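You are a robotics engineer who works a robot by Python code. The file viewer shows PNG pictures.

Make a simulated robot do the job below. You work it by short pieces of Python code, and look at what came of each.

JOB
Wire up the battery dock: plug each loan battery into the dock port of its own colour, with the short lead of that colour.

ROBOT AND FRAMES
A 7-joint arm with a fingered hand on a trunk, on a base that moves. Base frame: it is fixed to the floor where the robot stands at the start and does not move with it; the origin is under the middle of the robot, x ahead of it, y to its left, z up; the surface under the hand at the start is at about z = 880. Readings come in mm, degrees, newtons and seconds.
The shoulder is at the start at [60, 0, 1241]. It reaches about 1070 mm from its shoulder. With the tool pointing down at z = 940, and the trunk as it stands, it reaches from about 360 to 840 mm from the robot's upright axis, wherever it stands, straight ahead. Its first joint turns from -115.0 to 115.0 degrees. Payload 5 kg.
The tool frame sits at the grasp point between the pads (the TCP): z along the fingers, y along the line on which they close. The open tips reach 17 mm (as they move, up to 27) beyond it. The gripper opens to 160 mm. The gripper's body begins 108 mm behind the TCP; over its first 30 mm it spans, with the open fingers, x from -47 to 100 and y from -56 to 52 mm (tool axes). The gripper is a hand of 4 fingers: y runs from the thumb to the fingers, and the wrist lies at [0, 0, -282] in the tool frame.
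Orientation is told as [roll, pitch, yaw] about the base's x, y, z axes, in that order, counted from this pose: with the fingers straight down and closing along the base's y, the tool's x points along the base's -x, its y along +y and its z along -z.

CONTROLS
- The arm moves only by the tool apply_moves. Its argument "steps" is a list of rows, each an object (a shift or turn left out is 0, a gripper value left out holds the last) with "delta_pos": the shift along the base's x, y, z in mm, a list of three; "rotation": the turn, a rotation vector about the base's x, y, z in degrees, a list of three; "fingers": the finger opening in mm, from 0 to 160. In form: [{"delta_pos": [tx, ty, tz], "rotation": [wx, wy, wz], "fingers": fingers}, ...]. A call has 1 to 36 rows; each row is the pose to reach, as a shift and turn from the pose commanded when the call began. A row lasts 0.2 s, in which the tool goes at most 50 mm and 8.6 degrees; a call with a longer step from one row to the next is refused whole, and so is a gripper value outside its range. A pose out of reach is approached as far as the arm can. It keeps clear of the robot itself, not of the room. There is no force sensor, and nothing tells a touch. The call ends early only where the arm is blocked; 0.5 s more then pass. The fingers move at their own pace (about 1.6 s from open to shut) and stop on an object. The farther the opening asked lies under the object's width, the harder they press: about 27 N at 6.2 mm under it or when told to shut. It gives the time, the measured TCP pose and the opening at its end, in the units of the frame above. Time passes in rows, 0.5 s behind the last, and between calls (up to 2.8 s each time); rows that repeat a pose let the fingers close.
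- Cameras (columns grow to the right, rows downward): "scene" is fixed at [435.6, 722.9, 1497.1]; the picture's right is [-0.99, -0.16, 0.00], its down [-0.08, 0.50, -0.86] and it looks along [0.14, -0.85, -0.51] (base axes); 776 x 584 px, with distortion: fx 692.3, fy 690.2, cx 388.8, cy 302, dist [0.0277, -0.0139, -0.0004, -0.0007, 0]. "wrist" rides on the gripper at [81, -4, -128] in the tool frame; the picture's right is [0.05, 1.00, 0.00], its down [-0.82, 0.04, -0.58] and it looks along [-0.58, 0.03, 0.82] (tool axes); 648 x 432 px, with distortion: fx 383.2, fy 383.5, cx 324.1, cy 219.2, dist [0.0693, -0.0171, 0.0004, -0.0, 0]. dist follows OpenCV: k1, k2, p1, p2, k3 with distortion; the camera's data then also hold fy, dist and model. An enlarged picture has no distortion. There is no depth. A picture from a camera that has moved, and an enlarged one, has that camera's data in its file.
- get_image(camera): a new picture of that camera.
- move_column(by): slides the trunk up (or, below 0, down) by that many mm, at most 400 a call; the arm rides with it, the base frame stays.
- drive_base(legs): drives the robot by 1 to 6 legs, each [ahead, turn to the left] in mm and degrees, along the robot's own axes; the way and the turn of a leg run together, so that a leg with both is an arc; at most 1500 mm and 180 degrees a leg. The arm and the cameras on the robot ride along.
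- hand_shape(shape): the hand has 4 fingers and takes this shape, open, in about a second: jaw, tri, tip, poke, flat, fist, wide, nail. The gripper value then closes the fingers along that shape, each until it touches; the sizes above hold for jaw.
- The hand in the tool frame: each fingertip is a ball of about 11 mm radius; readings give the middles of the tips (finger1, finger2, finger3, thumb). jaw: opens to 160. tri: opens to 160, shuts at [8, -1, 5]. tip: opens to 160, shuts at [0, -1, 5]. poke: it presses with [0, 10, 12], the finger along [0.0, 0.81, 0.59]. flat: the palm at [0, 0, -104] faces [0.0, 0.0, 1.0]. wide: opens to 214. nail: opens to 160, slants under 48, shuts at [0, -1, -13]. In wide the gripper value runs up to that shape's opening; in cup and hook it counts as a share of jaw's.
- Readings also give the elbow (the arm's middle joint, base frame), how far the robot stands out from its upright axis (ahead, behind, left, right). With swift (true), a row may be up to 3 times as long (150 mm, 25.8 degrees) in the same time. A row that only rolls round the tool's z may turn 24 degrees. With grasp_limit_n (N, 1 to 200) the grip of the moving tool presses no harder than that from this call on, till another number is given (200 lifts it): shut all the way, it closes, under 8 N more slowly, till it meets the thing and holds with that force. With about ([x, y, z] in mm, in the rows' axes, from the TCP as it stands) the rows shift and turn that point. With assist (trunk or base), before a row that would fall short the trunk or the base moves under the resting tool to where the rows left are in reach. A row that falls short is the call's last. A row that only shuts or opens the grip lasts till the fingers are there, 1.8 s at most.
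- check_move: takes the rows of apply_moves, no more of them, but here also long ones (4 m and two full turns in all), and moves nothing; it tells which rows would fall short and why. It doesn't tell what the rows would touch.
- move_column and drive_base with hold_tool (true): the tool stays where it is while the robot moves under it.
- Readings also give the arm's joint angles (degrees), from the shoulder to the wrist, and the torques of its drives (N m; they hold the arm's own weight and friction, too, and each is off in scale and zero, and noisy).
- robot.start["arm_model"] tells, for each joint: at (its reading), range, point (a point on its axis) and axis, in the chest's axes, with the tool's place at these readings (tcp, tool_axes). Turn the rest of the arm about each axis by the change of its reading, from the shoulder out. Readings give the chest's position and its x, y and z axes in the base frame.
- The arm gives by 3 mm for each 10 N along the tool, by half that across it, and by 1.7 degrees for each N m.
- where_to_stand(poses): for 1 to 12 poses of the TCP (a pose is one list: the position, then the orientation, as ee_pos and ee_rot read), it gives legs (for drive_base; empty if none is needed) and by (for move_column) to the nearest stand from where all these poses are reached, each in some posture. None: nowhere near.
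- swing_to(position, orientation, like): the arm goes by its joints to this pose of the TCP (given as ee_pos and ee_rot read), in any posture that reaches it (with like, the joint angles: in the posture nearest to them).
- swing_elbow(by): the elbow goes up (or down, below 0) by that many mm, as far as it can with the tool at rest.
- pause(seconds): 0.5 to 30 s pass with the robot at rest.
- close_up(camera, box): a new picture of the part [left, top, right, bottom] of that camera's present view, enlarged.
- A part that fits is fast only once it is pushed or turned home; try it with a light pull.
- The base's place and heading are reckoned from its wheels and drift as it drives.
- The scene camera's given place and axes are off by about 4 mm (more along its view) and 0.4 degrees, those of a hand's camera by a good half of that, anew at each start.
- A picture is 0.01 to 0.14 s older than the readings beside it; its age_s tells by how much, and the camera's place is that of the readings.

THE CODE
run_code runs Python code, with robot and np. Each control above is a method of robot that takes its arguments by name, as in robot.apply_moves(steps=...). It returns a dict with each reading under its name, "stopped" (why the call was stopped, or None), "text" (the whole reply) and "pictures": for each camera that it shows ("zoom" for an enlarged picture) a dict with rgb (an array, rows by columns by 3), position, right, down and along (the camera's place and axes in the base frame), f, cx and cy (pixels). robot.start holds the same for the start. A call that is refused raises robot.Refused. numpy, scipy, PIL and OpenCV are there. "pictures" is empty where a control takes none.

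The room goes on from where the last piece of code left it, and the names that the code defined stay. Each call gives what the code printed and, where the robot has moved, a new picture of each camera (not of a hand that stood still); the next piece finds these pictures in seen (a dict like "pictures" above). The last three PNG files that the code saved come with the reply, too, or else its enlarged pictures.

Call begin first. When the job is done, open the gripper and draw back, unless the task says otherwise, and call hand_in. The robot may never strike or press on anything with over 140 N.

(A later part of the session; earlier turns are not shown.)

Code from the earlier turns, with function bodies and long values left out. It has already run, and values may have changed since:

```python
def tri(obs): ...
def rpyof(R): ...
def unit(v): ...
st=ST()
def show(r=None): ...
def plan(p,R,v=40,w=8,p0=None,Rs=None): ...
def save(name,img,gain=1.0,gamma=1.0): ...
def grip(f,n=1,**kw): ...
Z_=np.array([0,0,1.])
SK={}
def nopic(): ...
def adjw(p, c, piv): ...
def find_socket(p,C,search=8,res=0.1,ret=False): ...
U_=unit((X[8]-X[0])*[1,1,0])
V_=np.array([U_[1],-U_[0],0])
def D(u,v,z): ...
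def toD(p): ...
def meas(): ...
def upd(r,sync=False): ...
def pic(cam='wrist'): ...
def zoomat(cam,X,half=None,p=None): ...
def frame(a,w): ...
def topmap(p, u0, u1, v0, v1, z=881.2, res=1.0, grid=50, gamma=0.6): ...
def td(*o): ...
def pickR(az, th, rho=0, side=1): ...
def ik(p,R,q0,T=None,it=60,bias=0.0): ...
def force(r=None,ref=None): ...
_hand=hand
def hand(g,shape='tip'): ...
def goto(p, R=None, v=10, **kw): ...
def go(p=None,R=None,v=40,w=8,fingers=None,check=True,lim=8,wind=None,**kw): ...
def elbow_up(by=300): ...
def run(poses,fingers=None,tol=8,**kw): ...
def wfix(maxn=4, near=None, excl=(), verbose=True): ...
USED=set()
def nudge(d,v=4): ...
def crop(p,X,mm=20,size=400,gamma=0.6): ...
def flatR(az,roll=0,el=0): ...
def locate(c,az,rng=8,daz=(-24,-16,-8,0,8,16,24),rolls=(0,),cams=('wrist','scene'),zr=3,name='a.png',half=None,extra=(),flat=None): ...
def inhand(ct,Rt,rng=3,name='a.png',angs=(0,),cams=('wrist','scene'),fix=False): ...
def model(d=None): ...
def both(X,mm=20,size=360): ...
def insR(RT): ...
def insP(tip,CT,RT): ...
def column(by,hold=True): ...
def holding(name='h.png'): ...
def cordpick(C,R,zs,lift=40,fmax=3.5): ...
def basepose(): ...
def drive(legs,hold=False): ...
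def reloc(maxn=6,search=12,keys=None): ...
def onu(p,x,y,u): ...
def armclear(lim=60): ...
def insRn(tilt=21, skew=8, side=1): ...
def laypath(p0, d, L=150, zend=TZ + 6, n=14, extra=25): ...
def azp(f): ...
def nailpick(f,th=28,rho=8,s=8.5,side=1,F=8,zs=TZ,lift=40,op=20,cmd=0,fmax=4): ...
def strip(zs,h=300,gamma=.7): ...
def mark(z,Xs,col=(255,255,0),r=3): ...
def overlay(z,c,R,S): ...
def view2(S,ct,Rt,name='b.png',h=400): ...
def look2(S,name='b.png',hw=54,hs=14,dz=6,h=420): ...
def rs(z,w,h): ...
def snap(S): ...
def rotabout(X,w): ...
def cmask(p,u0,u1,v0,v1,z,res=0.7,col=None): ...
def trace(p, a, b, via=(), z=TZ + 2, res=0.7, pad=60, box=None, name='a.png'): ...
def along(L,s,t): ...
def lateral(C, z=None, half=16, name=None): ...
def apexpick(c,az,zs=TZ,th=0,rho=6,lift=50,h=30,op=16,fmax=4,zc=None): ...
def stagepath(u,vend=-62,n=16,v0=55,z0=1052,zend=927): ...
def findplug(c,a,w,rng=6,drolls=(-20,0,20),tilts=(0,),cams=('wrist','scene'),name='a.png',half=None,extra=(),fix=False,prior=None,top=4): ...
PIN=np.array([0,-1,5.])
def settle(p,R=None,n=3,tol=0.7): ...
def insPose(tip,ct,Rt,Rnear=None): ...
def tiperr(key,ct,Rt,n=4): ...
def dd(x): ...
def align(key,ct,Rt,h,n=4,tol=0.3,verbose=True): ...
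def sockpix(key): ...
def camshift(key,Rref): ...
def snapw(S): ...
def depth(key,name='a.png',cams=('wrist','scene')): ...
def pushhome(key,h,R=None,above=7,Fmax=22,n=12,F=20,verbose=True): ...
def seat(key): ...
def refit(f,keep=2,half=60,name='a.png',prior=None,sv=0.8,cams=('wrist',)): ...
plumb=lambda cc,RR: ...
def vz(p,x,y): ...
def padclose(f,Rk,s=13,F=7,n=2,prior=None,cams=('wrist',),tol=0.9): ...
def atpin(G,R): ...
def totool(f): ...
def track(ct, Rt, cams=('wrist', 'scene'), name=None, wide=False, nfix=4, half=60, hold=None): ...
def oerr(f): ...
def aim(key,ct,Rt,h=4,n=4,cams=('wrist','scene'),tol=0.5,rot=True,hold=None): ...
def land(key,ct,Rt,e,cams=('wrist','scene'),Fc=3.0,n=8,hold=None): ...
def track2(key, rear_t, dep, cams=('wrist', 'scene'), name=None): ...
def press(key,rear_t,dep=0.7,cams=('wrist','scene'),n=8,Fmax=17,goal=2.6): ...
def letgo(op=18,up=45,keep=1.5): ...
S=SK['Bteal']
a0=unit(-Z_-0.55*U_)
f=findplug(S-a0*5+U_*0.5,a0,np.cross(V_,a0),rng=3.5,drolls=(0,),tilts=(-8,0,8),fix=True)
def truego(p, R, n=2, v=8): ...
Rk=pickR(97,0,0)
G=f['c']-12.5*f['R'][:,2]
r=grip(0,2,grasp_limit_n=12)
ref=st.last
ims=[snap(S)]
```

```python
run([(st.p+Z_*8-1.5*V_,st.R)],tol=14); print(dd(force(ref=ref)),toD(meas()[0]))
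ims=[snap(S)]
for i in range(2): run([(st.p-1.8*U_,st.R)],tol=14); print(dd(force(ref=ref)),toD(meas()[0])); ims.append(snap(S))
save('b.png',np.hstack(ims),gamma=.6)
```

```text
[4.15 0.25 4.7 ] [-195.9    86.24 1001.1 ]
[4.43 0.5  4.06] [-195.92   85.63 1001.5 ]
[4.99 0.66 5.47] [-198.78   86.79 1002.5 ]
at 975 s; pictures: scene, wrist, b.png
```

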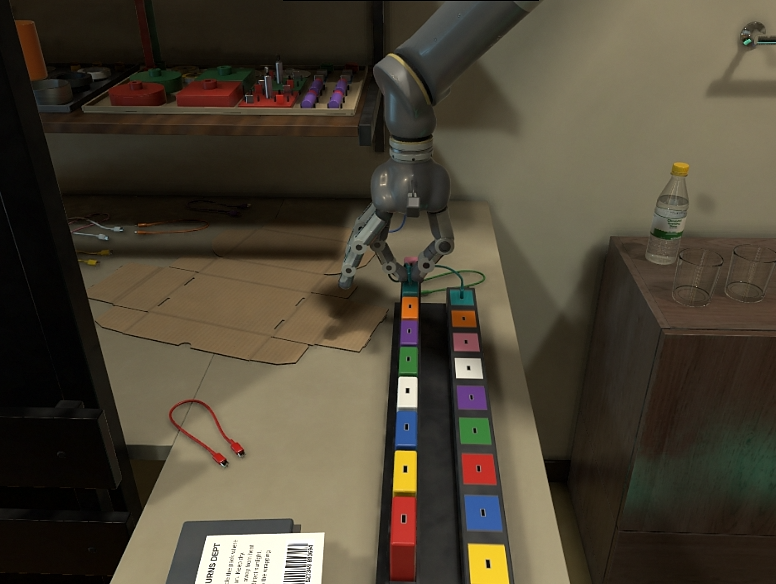

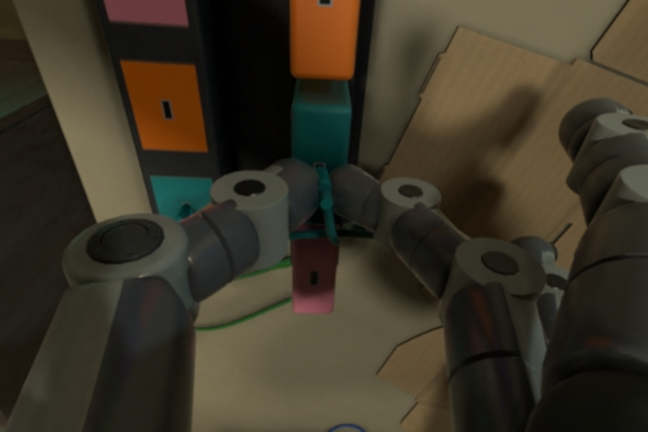

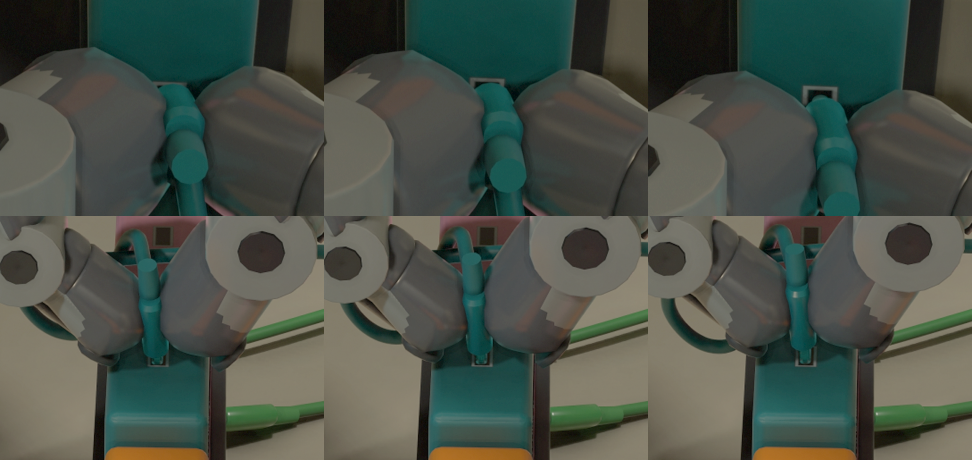

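```python
a0=unit(-Z_-0.1*V_-0.05*U_)
f=findplug(S-a0*5.5,a0,np.cross(V_,a0),rng=2.5,drolls=(0,),tilts=(-6,0,6),fix=True); print(toD(f['c']+7.2*f['R'][:,2]))
```

```text
plug c [-199.67   84.98  987.71] a [-0.16 -0.08 -0.98] w [ 0.99 -0.01 -0.16] score 0.55 offs [-0.03 -0.02  0.04]
[-200.79   84.38  980.63]
at 975 s; pictures: a.png
```

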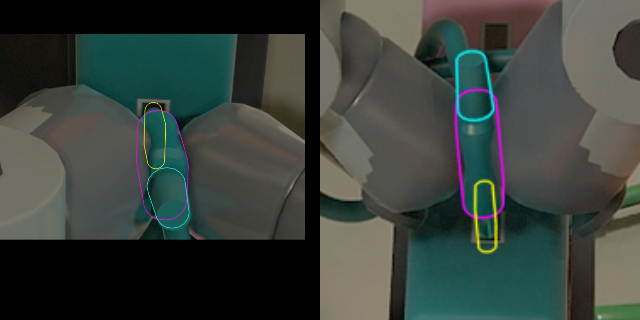

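```python
pm,Rm=meas(); ct=Rm.T@(f['c']-st.fix-pm); Rt=Rm.T@f['R']
e=meas()[0]-st.p; run([(st.p+e,st.R)],tol=20); run(plan(st.p+Z_*16,st.R,v=5),tol=20)
USED.discard('Bteal') if isinstance(USED,set) else USED.remove('Bteal')
def resock(key,verbose=True):
    # present place of a (loose) battery socket from both cameras
    x,n=wfix(4,excl=(key,),verbose=False); zw=adjw(zoomat('wrist',SK[key]),x,meas()[0]); uvw,sw,Xw=find_socket(zw,SK[key],6)
    zs=zoomat('scene',SK[key]); uvs,ss,Xs=find_socket(zs,SK[key],6)
    if verbose: print(key,'wrist',toD(Xw),round(sw,1),n,'scene',toD(Xs),round(ss,1))
    return Xw,sw,Xs,ss
Xw,sw,Xs,ss=resock('Bteal')
f,ct,Rt=track(ct,Rt,wide=True,name='a.png',hold=5); print(ct,Rt[:,2],Rt[:,0],f['score'],dd(oerr(f)))
```

```text
Bteal wrist [-197.55   84.37  981.2 ] 4.7 1 scene [-197.61   84.36  981.2 ] 3.7
[-1.57 -1.55 12.62] [-0.21 -0.11  0.97] [ 0.98 -0.01  0.21] 0.6103442591722643 [-6.53 12.2   0.22]
at 977 s; pictures: scene, wrist, a.png
```

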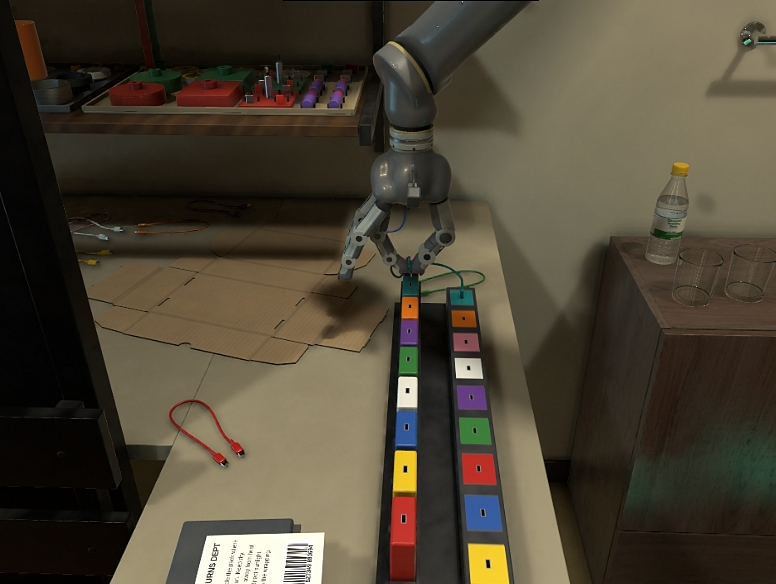

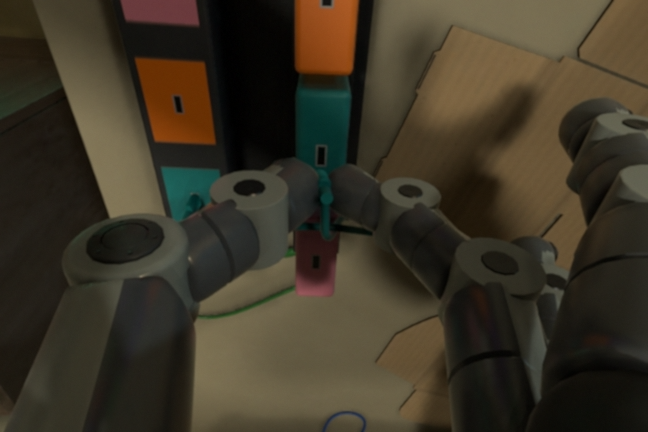

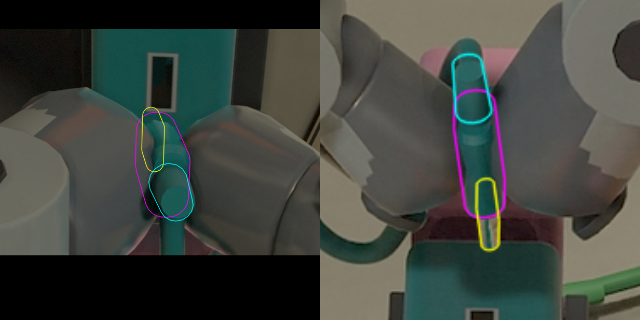

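```python
SK['Bteal']=D(-197.6,84.35,981.2); S=SK['Bteal']
Rt_=frame(unit([-.21,-.05,.97]),Rt[:,0]); p,R=insPose(S+Z_*6,ct,Rt_); goto(p,R,v=5,w=3,check=False)
ct,Rt,e=aim('Bteal',ct,Rt,h=3,rot=False); ct,Rt,e=land('Bteal',ct,Rt,e)
look2(S,dz=5,hw=40,hs=11)
```

```text
aim [0.05 0.16 2.45] rot [-2.6  2.4  2.4] score 0.56 1
  aim [-1.99  0.92 -0.72] rot [-2.4  3.1  0.4] score 0.52 1
  aim [ 1.66 -1.56 -2.03] rot [-3.6  1.8 -1.4] score 0.42 1
  aim [-3.4   1.4   0.46] rot [-2.7  3.6 -4.5] score 0.50 1
  aim [ 1.16 -0.47  1.05] rot [-2.8  4.2 -6.4] score 0.55 1
  land [1.62 1.2  0.87] rot [-0.4  5.1 -6.9] F [ 0.   0.  -0.3] score 0.37
  land [-0.46  0.26  0.88] rot [-2.8  4.  -5.4] F [-0.4  0.6 -1.1] score 0.49
  land [-1.2  -0.42 -0.71] rot [-2.2  3.5 -4.4] F [-0.4  1.7  0.6] score 0.58
  land [ 0.26 -0.44 -0.7 ] rot [-2.2  3.8 -3.7] F [-0.1  0.9  2.4] score 0.58
  land [ 0.38  1.28 -4.66] rot [-0.7  7.  -5. ] F [-1.1  1.   2.2] score 0.34
  land [-0.59  1.04 -4.14] rot [ 0.3  6.2 -5.3] F [-0.8  2.3  3.7] score 0.37
at 983 s; pictures: scene, wrist, b.png
```

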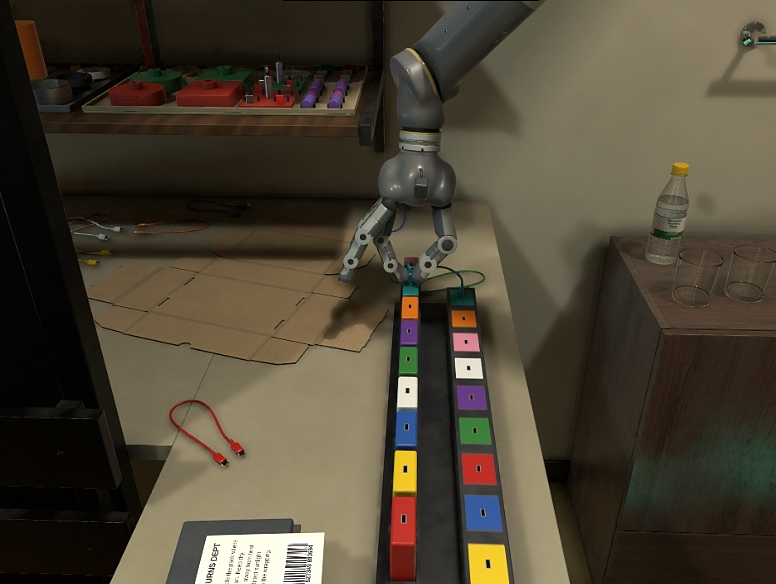

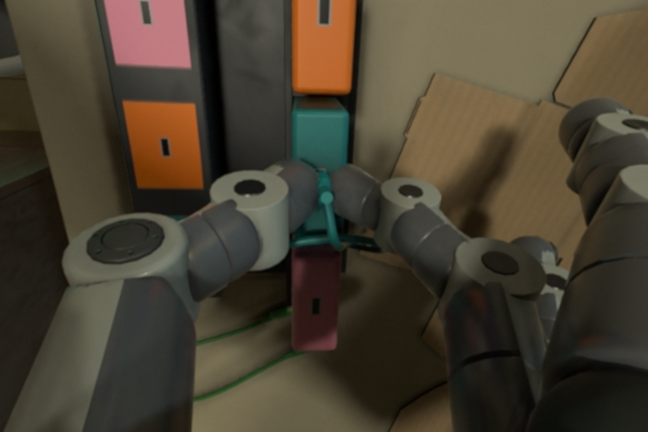

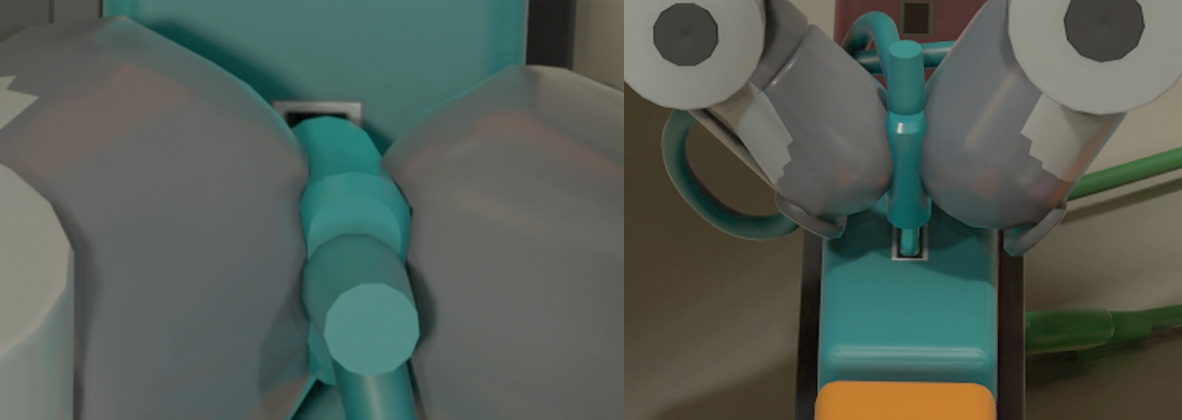

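```python
grip(0,1,grasp_limit_n=22); ims=[]
for i in range(7):
    run([(st.p-1.5*Z_-(0.5*U_ if i<2 else 0),st.R)],tol=14); F=force(ref=st.ref); print(dd(F),toD(meas()[0]))
    if i in(2,4): ims.append(snap(S))
    if F[2]>13.5: break
ims.append(snap(S)); save('b.png',np.hstack(ims),gamma=.6)
letgo(up=30); USED.add('Bteal') if isinstance(USED,set) else USED.append('Bteal')
f=findplug(S+Z_*4,-Z_,U_,rng=3,drolls=(0,),tilts=(-8,0,8),fix=True)
```

```text
[0.02 1.13 6.41] [-196.83   84.81  999.5 ]
[-0.2   1.17  5.81] [-197.34   84.85  998.8 ]
[ 0.33 -0.04  7.94] [-197.45   84.94  998.5 ]
[ 0.65  0.77 11.73] [-198.3    85.34  997.8 ]
[ 1.47  1.21 11.92] [-199.21   84.52  998.5 ]
[ 0.6   2.41 13.29] [-199.22   84.62  998.3 ]
[-0.01  0.33 15.31] [-199.05   84.84  998.2 ]
plug c [-197.55   84.35  984.73] a [-0.13  0.   -0.99] w [ 0.99 -0.1  -0.13] score 0.46 offs [ 0.    0.   -0.01]
at 990 s; pictures: scene, wrist, b.png, a.png
```

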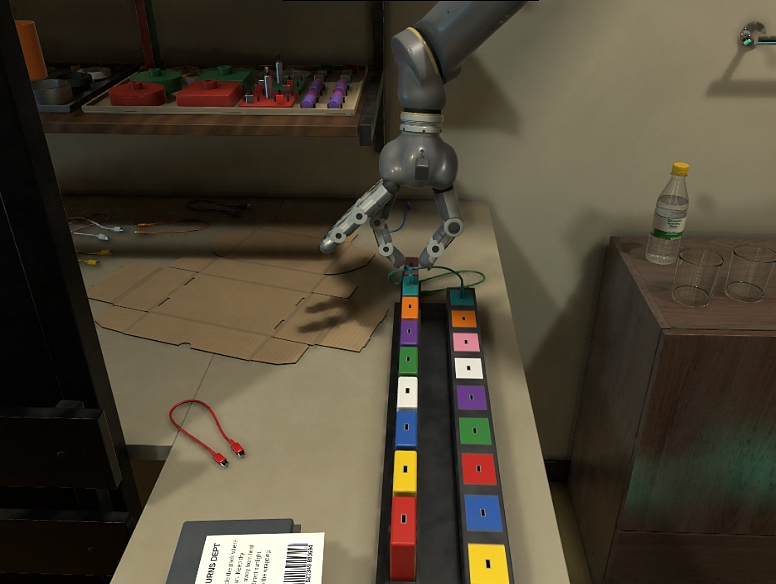

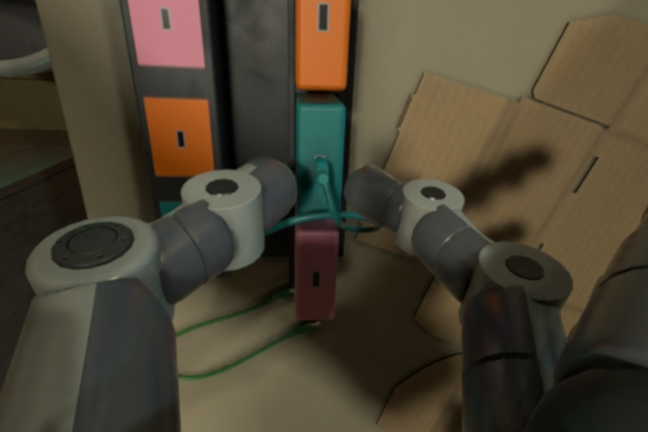

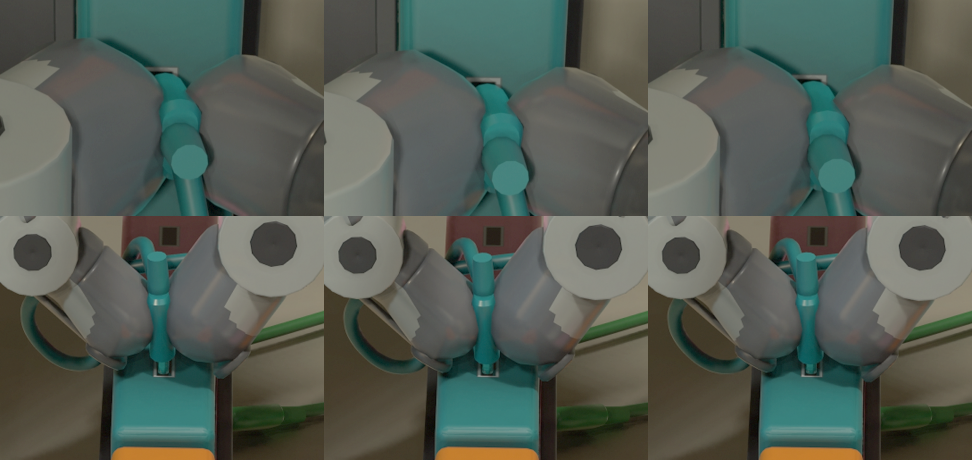

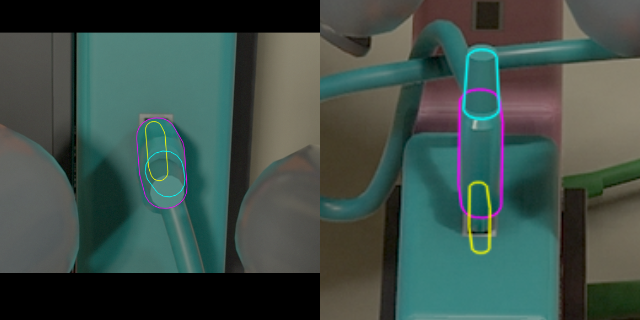

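```python
def pushhome(key,h,R=None,above=10,Fmax=20,n=14,gap=3,verbose=True,du=0):
    R=st.R if R is None else R; G=SK[key]+Z_*(h+16.5+above)+du*U_; p=G-R@PIN
    if st.last['finger_gap']<14: grip(18,1)
    goto(p+Z_*12,R,v=10,check=False); e=truego(p,R)
    r=grip(gap,2,grasp_limit_n=25); ref=st.last; z0=meas()[0][2]; off=meas()[0]-st.p; log=[('gap',r['finger_gap'])]
    for i in range(n):
        run([(st.p-1.6*Z_,st.R)],tol=16); Fz=force(ref=ref)[2]; log.append((round(float(meas()[0][2]-SK[key][2]),1),round(float(Fz)),st.last['finger_gap']))
        if Fz>Fmax: break
    if verbose: print(e.round(1),log)
    run([(meas()[0]-off-Z_,st.R)],tol=20); grip(18,1); run(plan(st.p+Z_*40,st.R,v=15),tol=20)
go(D(-197,84,1045),pickR(7,0,0),v=12)
pushhome('Bteal',3.5,du=0.8)
go(st.p+Z_*8,v=10,check=False); h=depth('Bteal')
```

```text
[-0.2  1.6 -0. ] [('gap', 0.2), (35.1, 2, 0.2), (34.6, 6, 0.2), (34.7, 8, 0.2), (32.6, 9, 0.2), (31.3, 7, 0.2), (30.2, 10, 0.2), (30.1, 14, 0.2), (29.9, 15, 0.2), (29.8, 18, 0.2), (29.7, 21, 0.2)]
plug c [-197.48   84.28  981.53] a [-0.01 -0.   -1.  ] w [ 1.    0.06 -0.01] score 0.47 offs [0.1  0.03 0.14]
Bteal shell showing 0.3
at 1005 s; pictures: scene, wrist, a.png
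```

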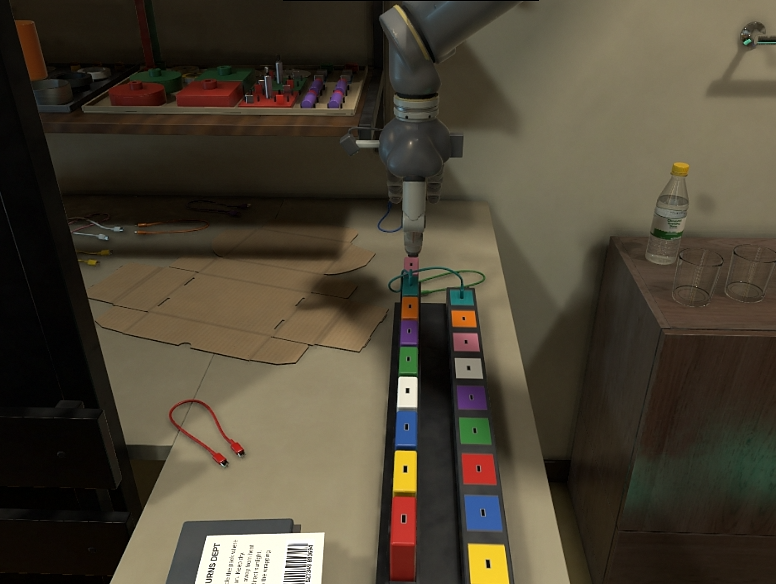

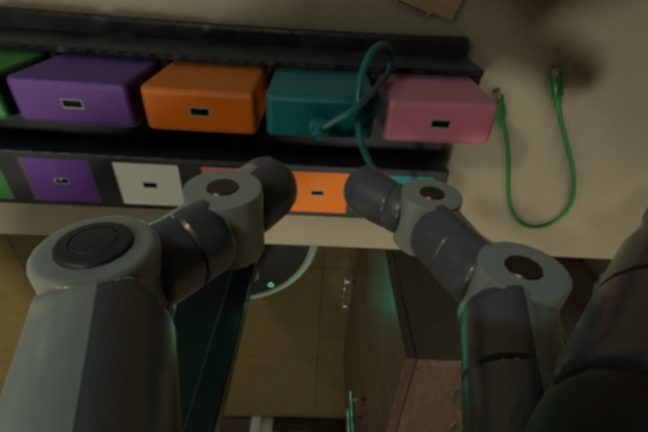

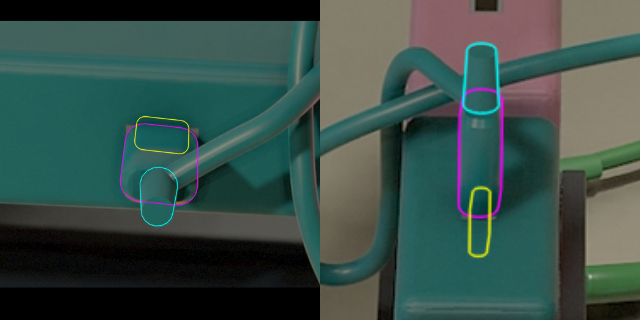

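```python
seat('Bteal')
print({k:v for k,v in robot.start.items() if k in('stands out','text')}['text'][:1500])
go(D(60,-20,1150),pickR(7,0,0),v=30,fingers=100)
pa=pic('wrist')
go(D(60,-60,1200),pickR(7,-30,0),v=30); pb=pic('wrist')
save('a.png',np.hstack([pa['rgb'],pb['rgb']]),gamma=.55); show()
```

```text
clock: 0.0
ee_pos: [422.3, -124.5, 1207.9]
ee_rot: [0.0, 0.1, 0.0]
finger_gap: 160.0
shape: jaw
fingertips: [[29.7, 89.9, 7.0], [0.5, 90.4, 8.1], [-29.4, 89.6, 6.3], [0.9, -91.7, 4.4]]
joint angles: [-2.3, -4.2, -20.3, 120.5, -22.6, 74.8, -128.1]
joint torques: [0.55, -10.5, 0.27, -11.21, 0.18, 0.14, 0.02]
elbow: [68.7, -16.8, 1630.2]
trunk travel left (down, up): [-850.0, 140.0]
robot x, y, heading: [-0.5, -2.2, 0.0]
stands out: [488.0, 302.0, 345.0, 345.0]
chest position: [0.7, 0.9, 1241.1]
chest axes: [[1.0, 0.0, 0.0], [0.0, 1.0, 0.0], [0.0, 0.0, 1.0]]
t 1009.0 pos [384.7, 38.4, 1197.8] rot [-0.4, -29.8, -172.9] gap 98.0 stop None
  q [-44.2, 45.9, -56.9, 95.0, -7.3, 108.5, 27.1] elbow [179.2, 182.2, 1593.5] base [-112.2, 0.4, 0.1] chest [-110.7, -0.2, 1339.8] out [703.0, 302.0, 345.0, 345.0]
at 1009 s; pictures: scene, wrist, a.png
```

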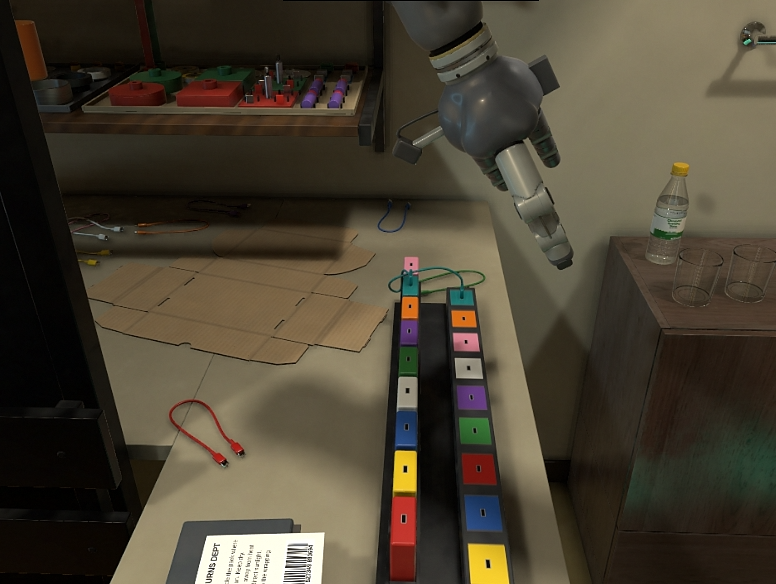

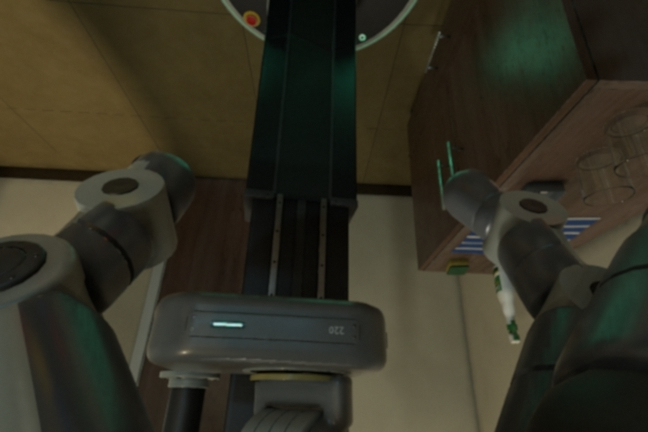

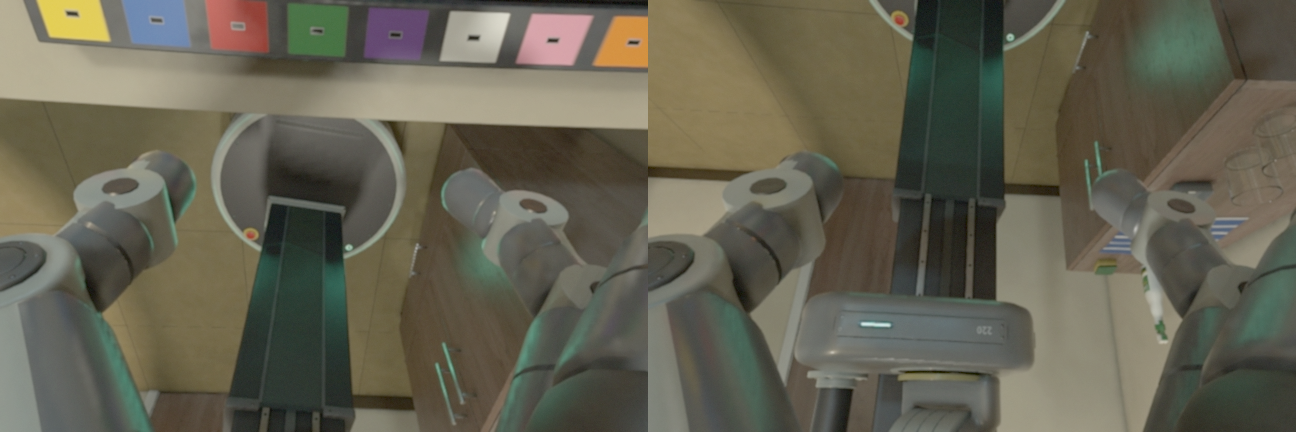

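```python
go(D(160,-130,1120),pickR(7,-22,0),v=30); pc=pic('wrist')
go(D(100,-170,1000),pickR(7,8,0),v=30); pd_=pic('wrist')
save('a.png',np.hstack([pc['rgb'],pd_['rgb']]),gamma=.55)
save('b.png',topmap(pd_,-400,560,-950,-150,z=60,res=1.6,grid=100))
```

```text
Traceback (most recent call last):
  File "code177", line 2, in <module>
    go(D(100,-170,1000),pickR(7,8,0),v=30); pd_=pic('wrist')
    ~~^^^^^^^^^^^^^^^^^^^^^^^^^^^^^^^^^^^^
  File "code47", line 28, in go
    if 'every row is in reach' not in t: raise RuntimeError('check_move: '+t[:600])
                                         ^^^^^^^^^^^^^^^^^^^^^^^^^^^^^^^^^^^^^^^^^^
RuntimeError: check_move: would fall short: row 5 (row 5: joint 4 at its end (1 is at the shoulder); short by 5.0 mm and 1.0 degrees; the last pose is in reach with the trunk moved by -150.0 mm; with assist the robot looks for a place from which the rows are in reach)
fingertips at the last pose, as now bent (base frame): [[311.0, -55.0, 1017.0], [276.0, 6.0, 993.0], [252.0, -61.0, 1009.0], [261.0, 127.0, 995.0]]
at 1010 s; pictures: scene, wrist
```

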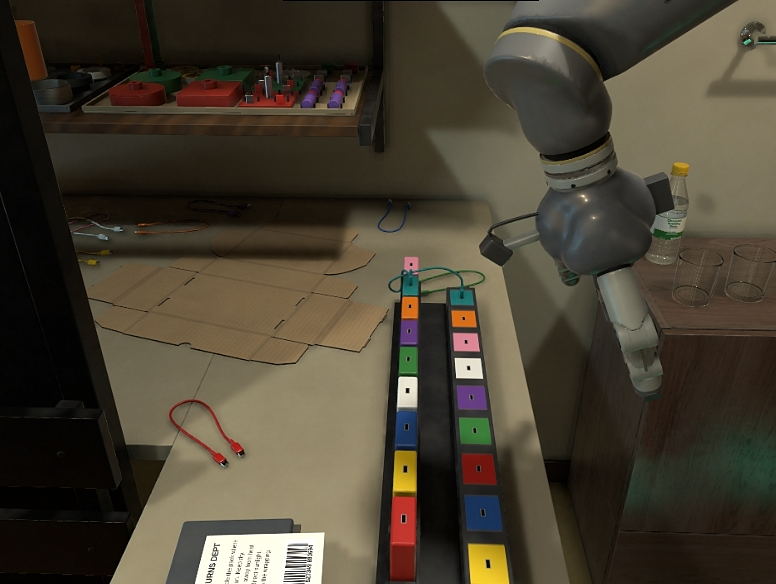

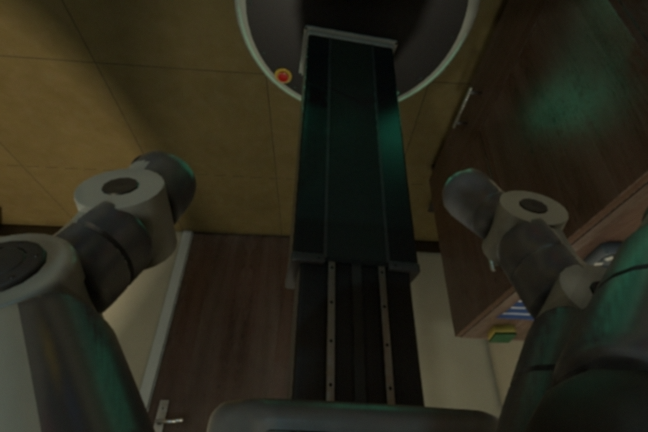

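```python
go(D(100,-130,1050),pickR(7,0,0),v=30); pd_=pic('wrist')
print('column top left',td(tri([(pb,246,197),(pc,289,256)])[0]) if False else toD(tri([(pb,246,197),(pc,289,256)])[0]),'right',toD(tri([(pb,357,203),(pc,419,266)])[0]))
print('carriage lower left',toD(tri([(pb,160,296),(pc,218,403)])[0]),'right',toD(tri([(pb,378,306),(pc,495,417)])[0]))
print('estop',toD(tri([(pb,251,20),(pc,283,76)])[0]),basepose())
save('b.png',topmap(pd_,-400,560,-950,-150,z=100,res=1.5,grid=100,gamma=.45))
```

```text
column top left [ 205.47 -636.34  891.57] right [ -21.77 -602.43  915.07]
carriage lower left [ 240.13 -389.83 1162.34] right [ -26.84 -435.63 1157.86]
estop [ 266.05 -704.93  289.38] (array([  83.35, -556.44]), np.float64(-6.980437867674485))
at 1012 s; pictures: scene, wrist, b.png
```

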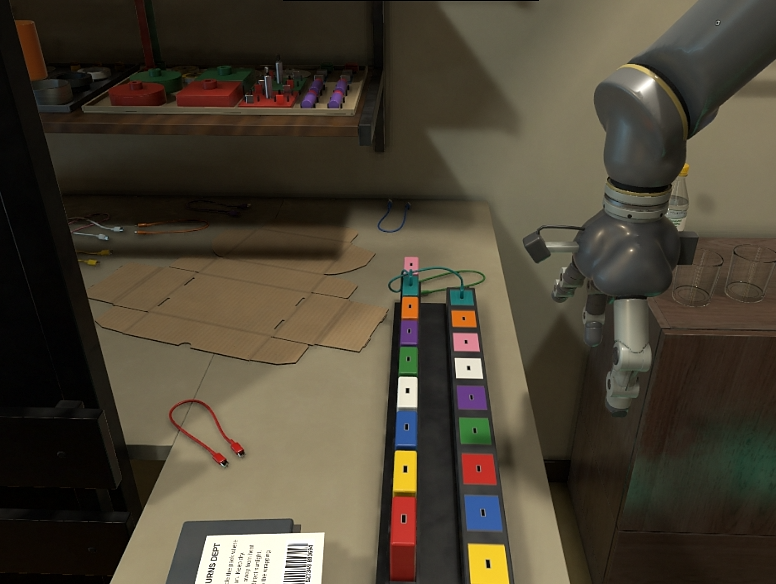

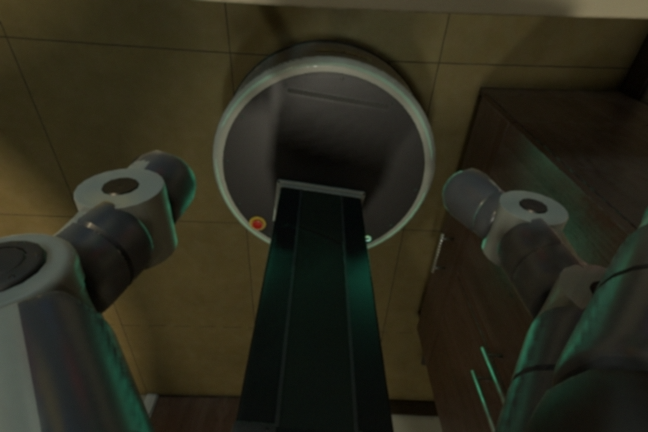

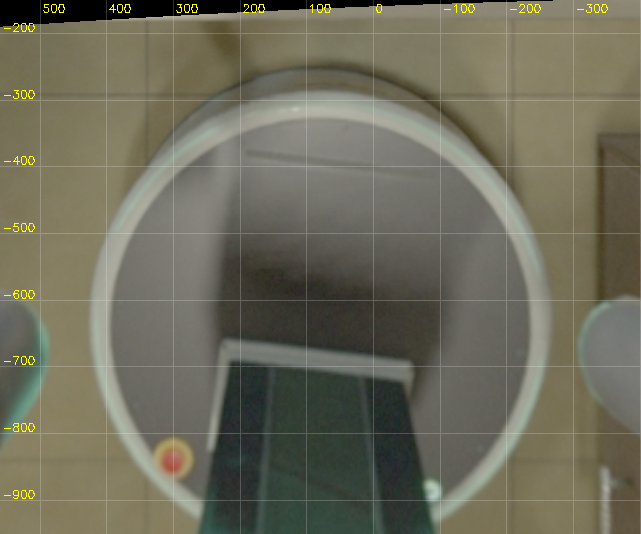

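```python
def driveto(u,v,h=None,hold=False,back=False):
    (u0,v0),h0=basepose(); d=np.array([u-u0,v-v0]); L=np.linalg.norm(d); a=np.degrees(np.arctan2(d[0],d[1]))
    if back: a=(a+360)%360-180; L=-L
    legs=[]
    if abs(a-h0)>0.5: legs.append([0,float(a-h0)])
    legs.append([float(L),0])
    if h is not None and abs(h-a)>0.5: legs.append([0,float(h-a)])
    print(legs); return drive(legs,hold)
go(D(170,-120,1200),pickR(30,10,0),v=30); elbow_up()
driveto(-30,-320)
armclear(100); save('b.png',pic('wrist')['rgb'],gamma=.55)
```

```text
elbow [-51.3, 112.8, 1712.0] [-110.2, 16.8, -97.0, 136.5, 19.4, 46.5, 39.2] [-2.73  1.02 -2.6 ]
[[0, -18.633195370222772], [262.2083440140049, 0]]
drive None base (u,v),heading (array([ -27.97, -318.95]), np.float64(-25.480437867674482)) tool [ -82.5   117.66 1199.3 ] err [-2.73  1.02 -2.6 ]
clear [] elbow [  48.84 -217.93 1710.4 ]
at 1017 s; pictures: scene, wrist, b.png
```

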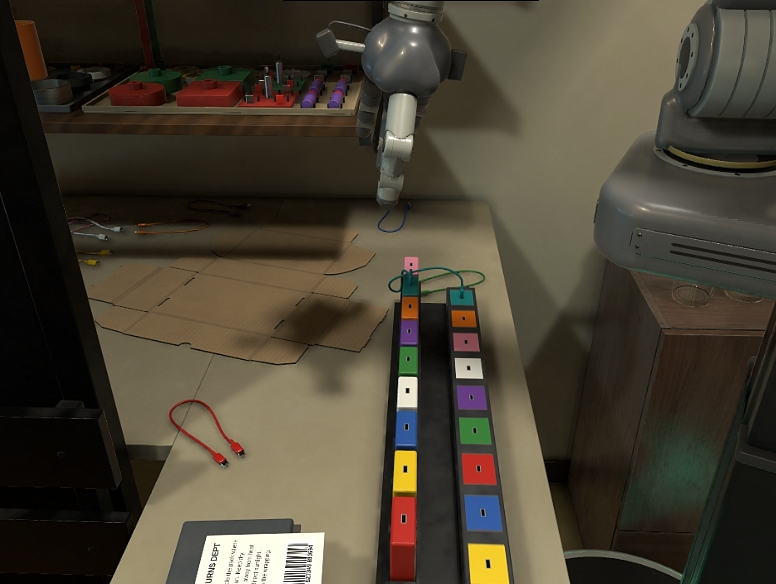

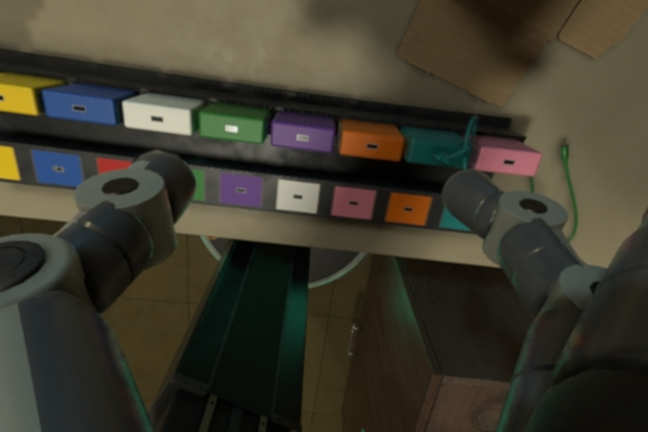

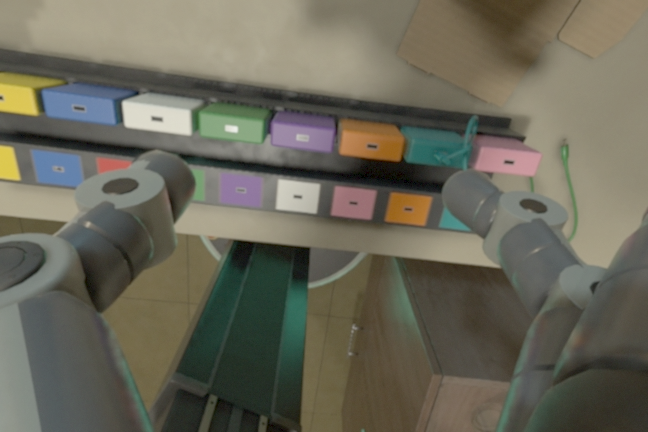

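```python
drive([[125,0]]); armclear(100)
reloc(search=14); print(basepose()); show(); nopic()
def swing(p,R,like):
    pb=st.oR.T@(np.array(p)-st.ot); Rb=st.oR.T@R
    r=upd(robot.swing_to(position=[float(x) for x in pb],orientation=[float(x) for x in rpyof(Rb)],like=[float(x) for x in like])); st.p,st.R=np.array(p,float),R
    print('swing',r['stopped'],r['joint angles'],meas()[0]-st.p)
q,e=ik(st.p,st.R,[-15,15,0,130,0,50,40]); print(q,e)
```

```text
drive stopped in leg 1: the robot was blocked (the scanner: something stands in the base's way); the commanded pose is now the measured one base (u,v),heading (array([ -31.24, -315.33]), np.float64(-25.380437867674488)) tool [ -83.21  123.31 1199.6 ] err [-2.73  1.02 -2.6 ]
clear [] elbow [  46.14 -214.84 1710.3 ]
reloc ['Porange', 'Pwhite', 'Ppurple', 'Bpurple', 'Bgreen', 'Bblue'] [-1.92  1.95 -0.46  0.   -0.04  0.21] res 0.5 ok True
(array([ -30.65, -317.17]), np.float64(-25.174997060342477))
t 1019.7 pos [582.9, -81.1, 1199.6] rot [-0.3, 9.9, -168.9] gap 98.0 stop stopped in leg 1: the robot was blocked (the scanner: something stands in the base's way); the commanded pose is now the measured one
  q [-109.9, 16.9, -96.7, 136.4, 19.4, 46.5, 39.2] elbow [232.9, 5.3, 1710.3] base [141.2, -83.6, -18.3] chest [141.6, -83.4, 1340.6] out [520.0, 302.0, 345.0, 345.0]
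[-21.11  -1.08  -0.94 135.8   -7.79  41.16  67.56] 0.00013680435756512397
at 1020 s; pictures: scene, wrist, n.png
```

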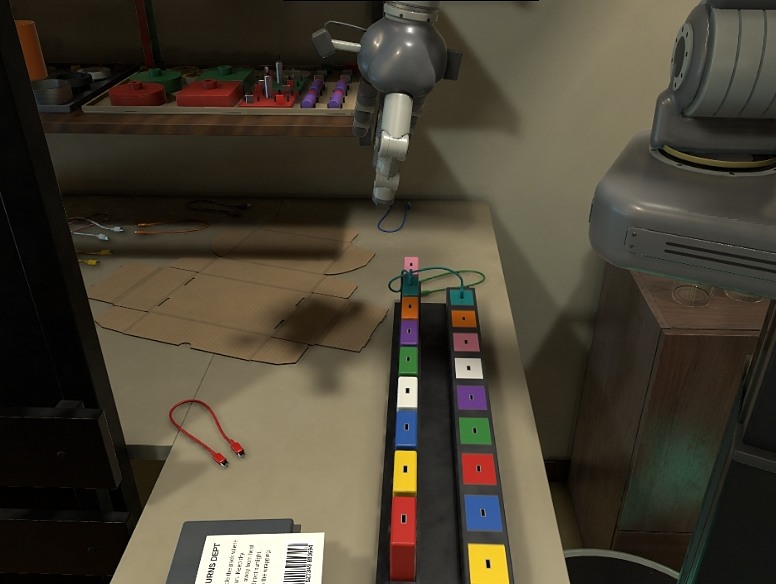

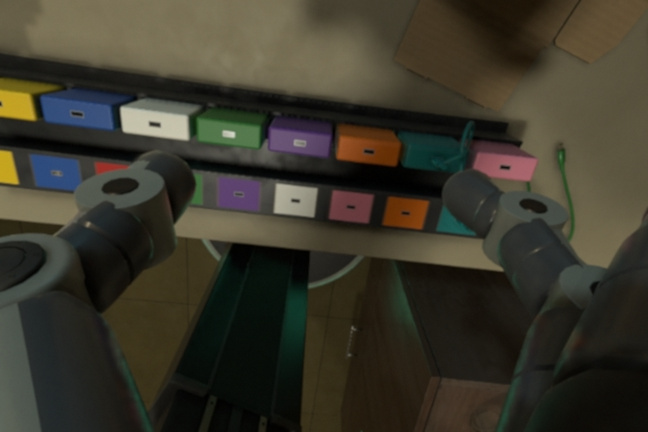

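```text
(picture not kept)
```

```python
st.p=meas()[0]
swing(st.p,st.R,[-21,0,0,135,-8,41,67])
drive([[0,20],[115,0]]); armclear(100)
drive([[0,-24]]); armclear(100)
reloc(search=14); print(basepose()); nopic()
```

```text
swing None [-42.2, -1.3, -21.7, 136.4, -8.5, 40.5, 68.8] [ 1.   0.  -0.4]
drive stopped in leg 1: the robot was blocked (the scanner: something stands in the base's way); the commanded pose is now the measured one base (u,v),heading (array([ -30.21, -315.81]), np.float64(-24.674997060342477)) tool [ -74.8   123.41 1199.8 ] err [ 1.   0.  -0.4]
clear [] elbow [ -59.39 -231.65 1728.7 ]
drive None base (u,v),heading (array([ -31.74, -318.11]), np.float64(-48.974997060342474)) tool [-252.55   63.   1198.1 ] err [ 1.   0.  -0.4]
clear [(74.8, 'cam', 'shelf'), (84.5, 'outer', 'shelf'), (98.0, 'body', 'shelf')] elbow [ -91.89 -256.44 1728.6 ]
reloc ['Bpink', 'Borange', 'Bpurple', 'Bgreen'] [-0.29  2.48  0.68  0.01  0.    0.16] res 0.2 ok True
(array([ -30.3 , -318.71]), np.float64(-48.816473703722764))
at 1029 s; pictures: scene, wrist, n.png
```

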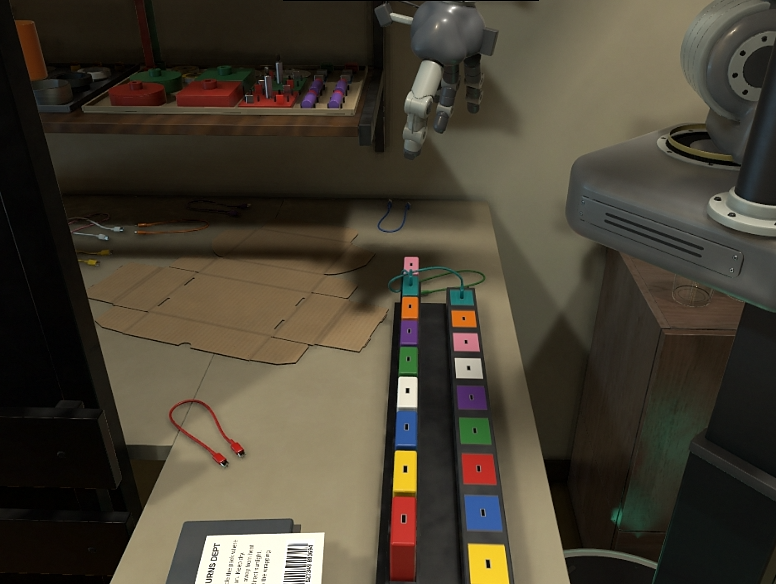

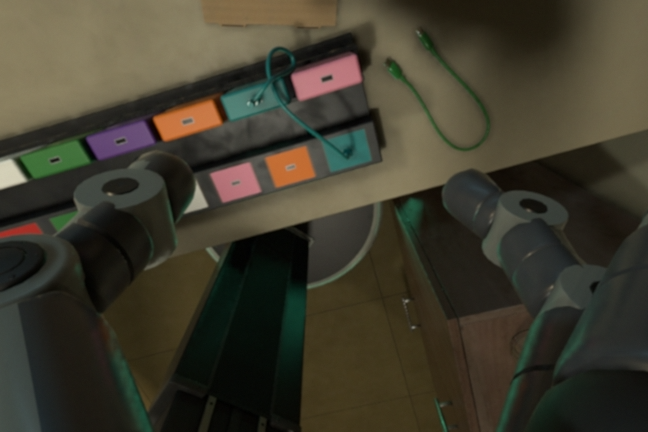

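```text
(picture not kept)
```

```python
_drive=drive
def drive(legs,hold=False):
    r=_drive(legs,hold)
    if r['stopped']: st.p,st.R=meas(); raise RuntimeError('drive blocked')
    return r
drive([[-55,0]]); drive([[0,41]]); drive([[150,0]]); armclear(100)
reloc(search=14); print(basepose()); nopic()
```

```text
drive None base (u,v),heading (array([  14.22, -352.23]), np.float64(-48.71647370372276)) tool [-209.26   27.84 1199.  ] err [ 1.    0.01 -0.4 ]
drive None base (u,v),heading (array([  16.7 , -352.74]), np.float64(-7.716473703722765)) tool [  97.44   79.16 1198.9 ] err [ 1.    0.01 -0.4 ]
drive None base (u,v),heading (array([  -9.97, -206.66]), np.float64(-7.416473703722765)) tool [  78.38  228.16 1198.1 ] err [ 1.    0.01 -0.4 ]
clear [(98.8, 'cam', 'panel')] elbow [ -13.69 -111.82 1729.3 ]
reloc ['Pgreen', 'Bpurple', 'Bwhite', 'Bred'] [-1.02 -5.02  0.17 -0.03 -0.01 -0.39] res 0.4 ok True
(array([ -11.89, -208.87]), np.float64(-7.802307449049152))
at 1034 s; pictures: scene, wrist, n.png
```

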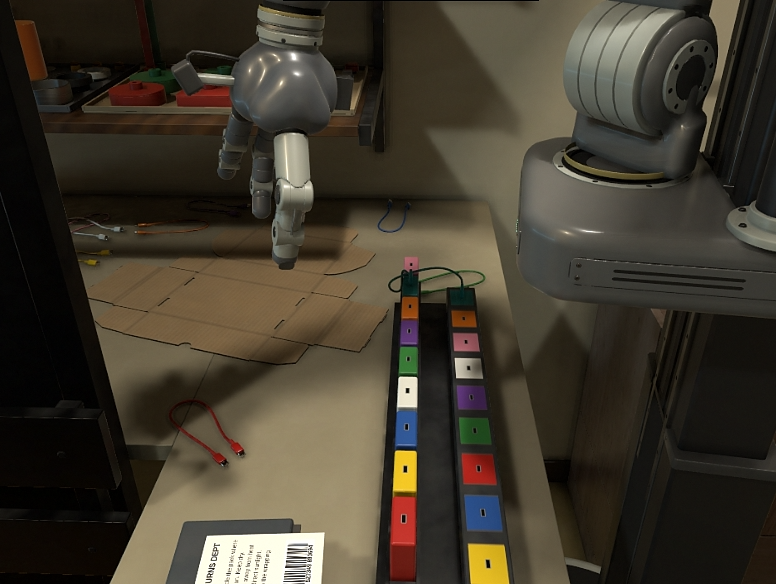

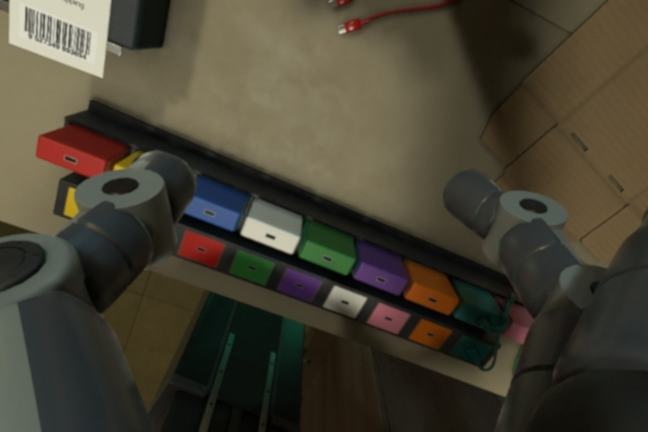

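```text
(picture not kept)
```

```python
go(D(-90,270,1170),pickR(0,20,0),v=30)
drive([[0,-42],[70,0],[0,20]],hold=True); armclear(100); print(basepose()); show()
reloc(search=14); nopic()
```

```text
drive None base (u,v),heading (array([ -64.67, -162.14]), np.float64(-29.402307449049154)) tool [ -94.98  267.91 1170.7 ] err [-1.46 -5.2   0.7 ]
clear [] elbow [-100.81  -91.08 1728.3 ]
(array([ -64.67, -162.14]), np.float64(-29.402307449049154))
t 1047.3 pos [732.7, -75.0, 1170.7] rot [0.0, 20.1, 179.5] gap 98.1 stop None
  q [-47.0, -3.4, -15.1, 146.8, -19.6, 19.8, 108.2] elbow [373.8, -125.3, 1728.3] base [302.2, -98.1, -22.3] chest [302.7, -97.3, 1340.9] out [474.0, 302.0, 345.0, 345.0]
reloc ['Porange', 'Pwhite', 'Pgreen', 'Bpink', 'Bpurple', 'Bwhite'] [ 0.77  4.38 -0.26  0.04  0.01  0.3 ] res 0.6 ok True
at 1047 s; pictures: scene, wrist, n.png
```

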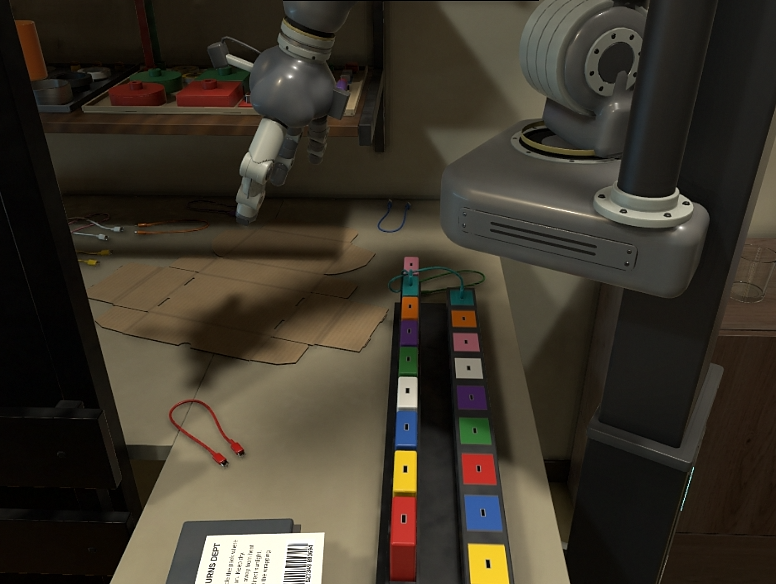

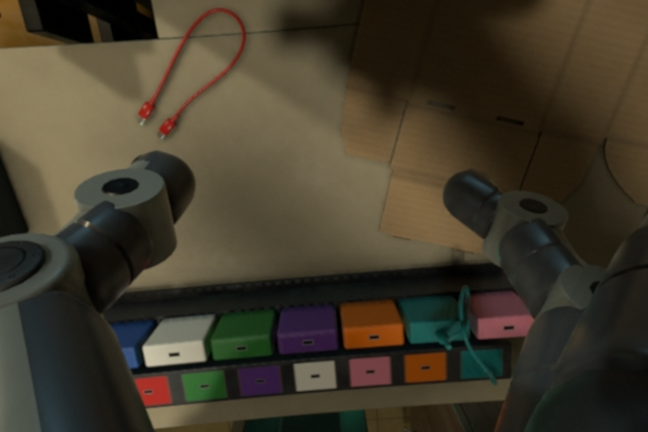

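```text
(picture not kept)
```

```python
_hand2=hand
def hand(g,shape='tip'):
    if shape!='jaw': return _hand2(g,shape)
    P=_hand(g,'tip'); F=P['finger']; P['outer']=np.vstack([F+[30,0,0,0],F+[-30,0,0,0]]); return P
go(D(-200,430,1060),pickR(-15,50,0),v=30)
upd(robot.hand_shape(shape='jaw')); grip(60,2)
column(-130); elbow_up(); armclear(80)
go(D(-370,590,965),pickR(-20,72,0),v=25,lim=15); armclear(80); show()
p1=pic('wrist'); save('a.png',topmap(p1,-800,-300,420,1000,res=0.8,gamma=.45))
```

```text
column [302.7, -97.6, 1211.7] None [-1.18 -5.06  3.6 ]
elbow [485.8, -49.4, 1570.8] [-61.7, 17.1, -40.0, 140.2, 20.0, -25.3, 102.8] [-0.09 -4.05  3.2 ]
clear [] elbow [ -39.27   29.41 1570.8 ]
clear [(41.9, 'cam', 'shelf'), (45.5, 'outer', 'table2'), (73.4, 'thumb', 'table2'), (74.0, 'finger', 'table2'), (76.9, 'body', 'table2')] elbow [ -83.37  236.36 1393.2 ]
t 1060.4 pos [1083.8, -318.9, 967.5] rot [-1.6, 72.1, 158.1] gap 59.8 stop None
  q [-34.2, 57.3, -28.5, 110.2, 24.4, -60.3, 129.1] elbow [696.6, -67.7, 1393.2] base [302.3, -98.2, -22.4] chest [302.9, -98.4, 1211.6] out [841.0, 302.0, 345.0, 345.0]
at 1060 s; pictures: scene, wrist, a.png
```

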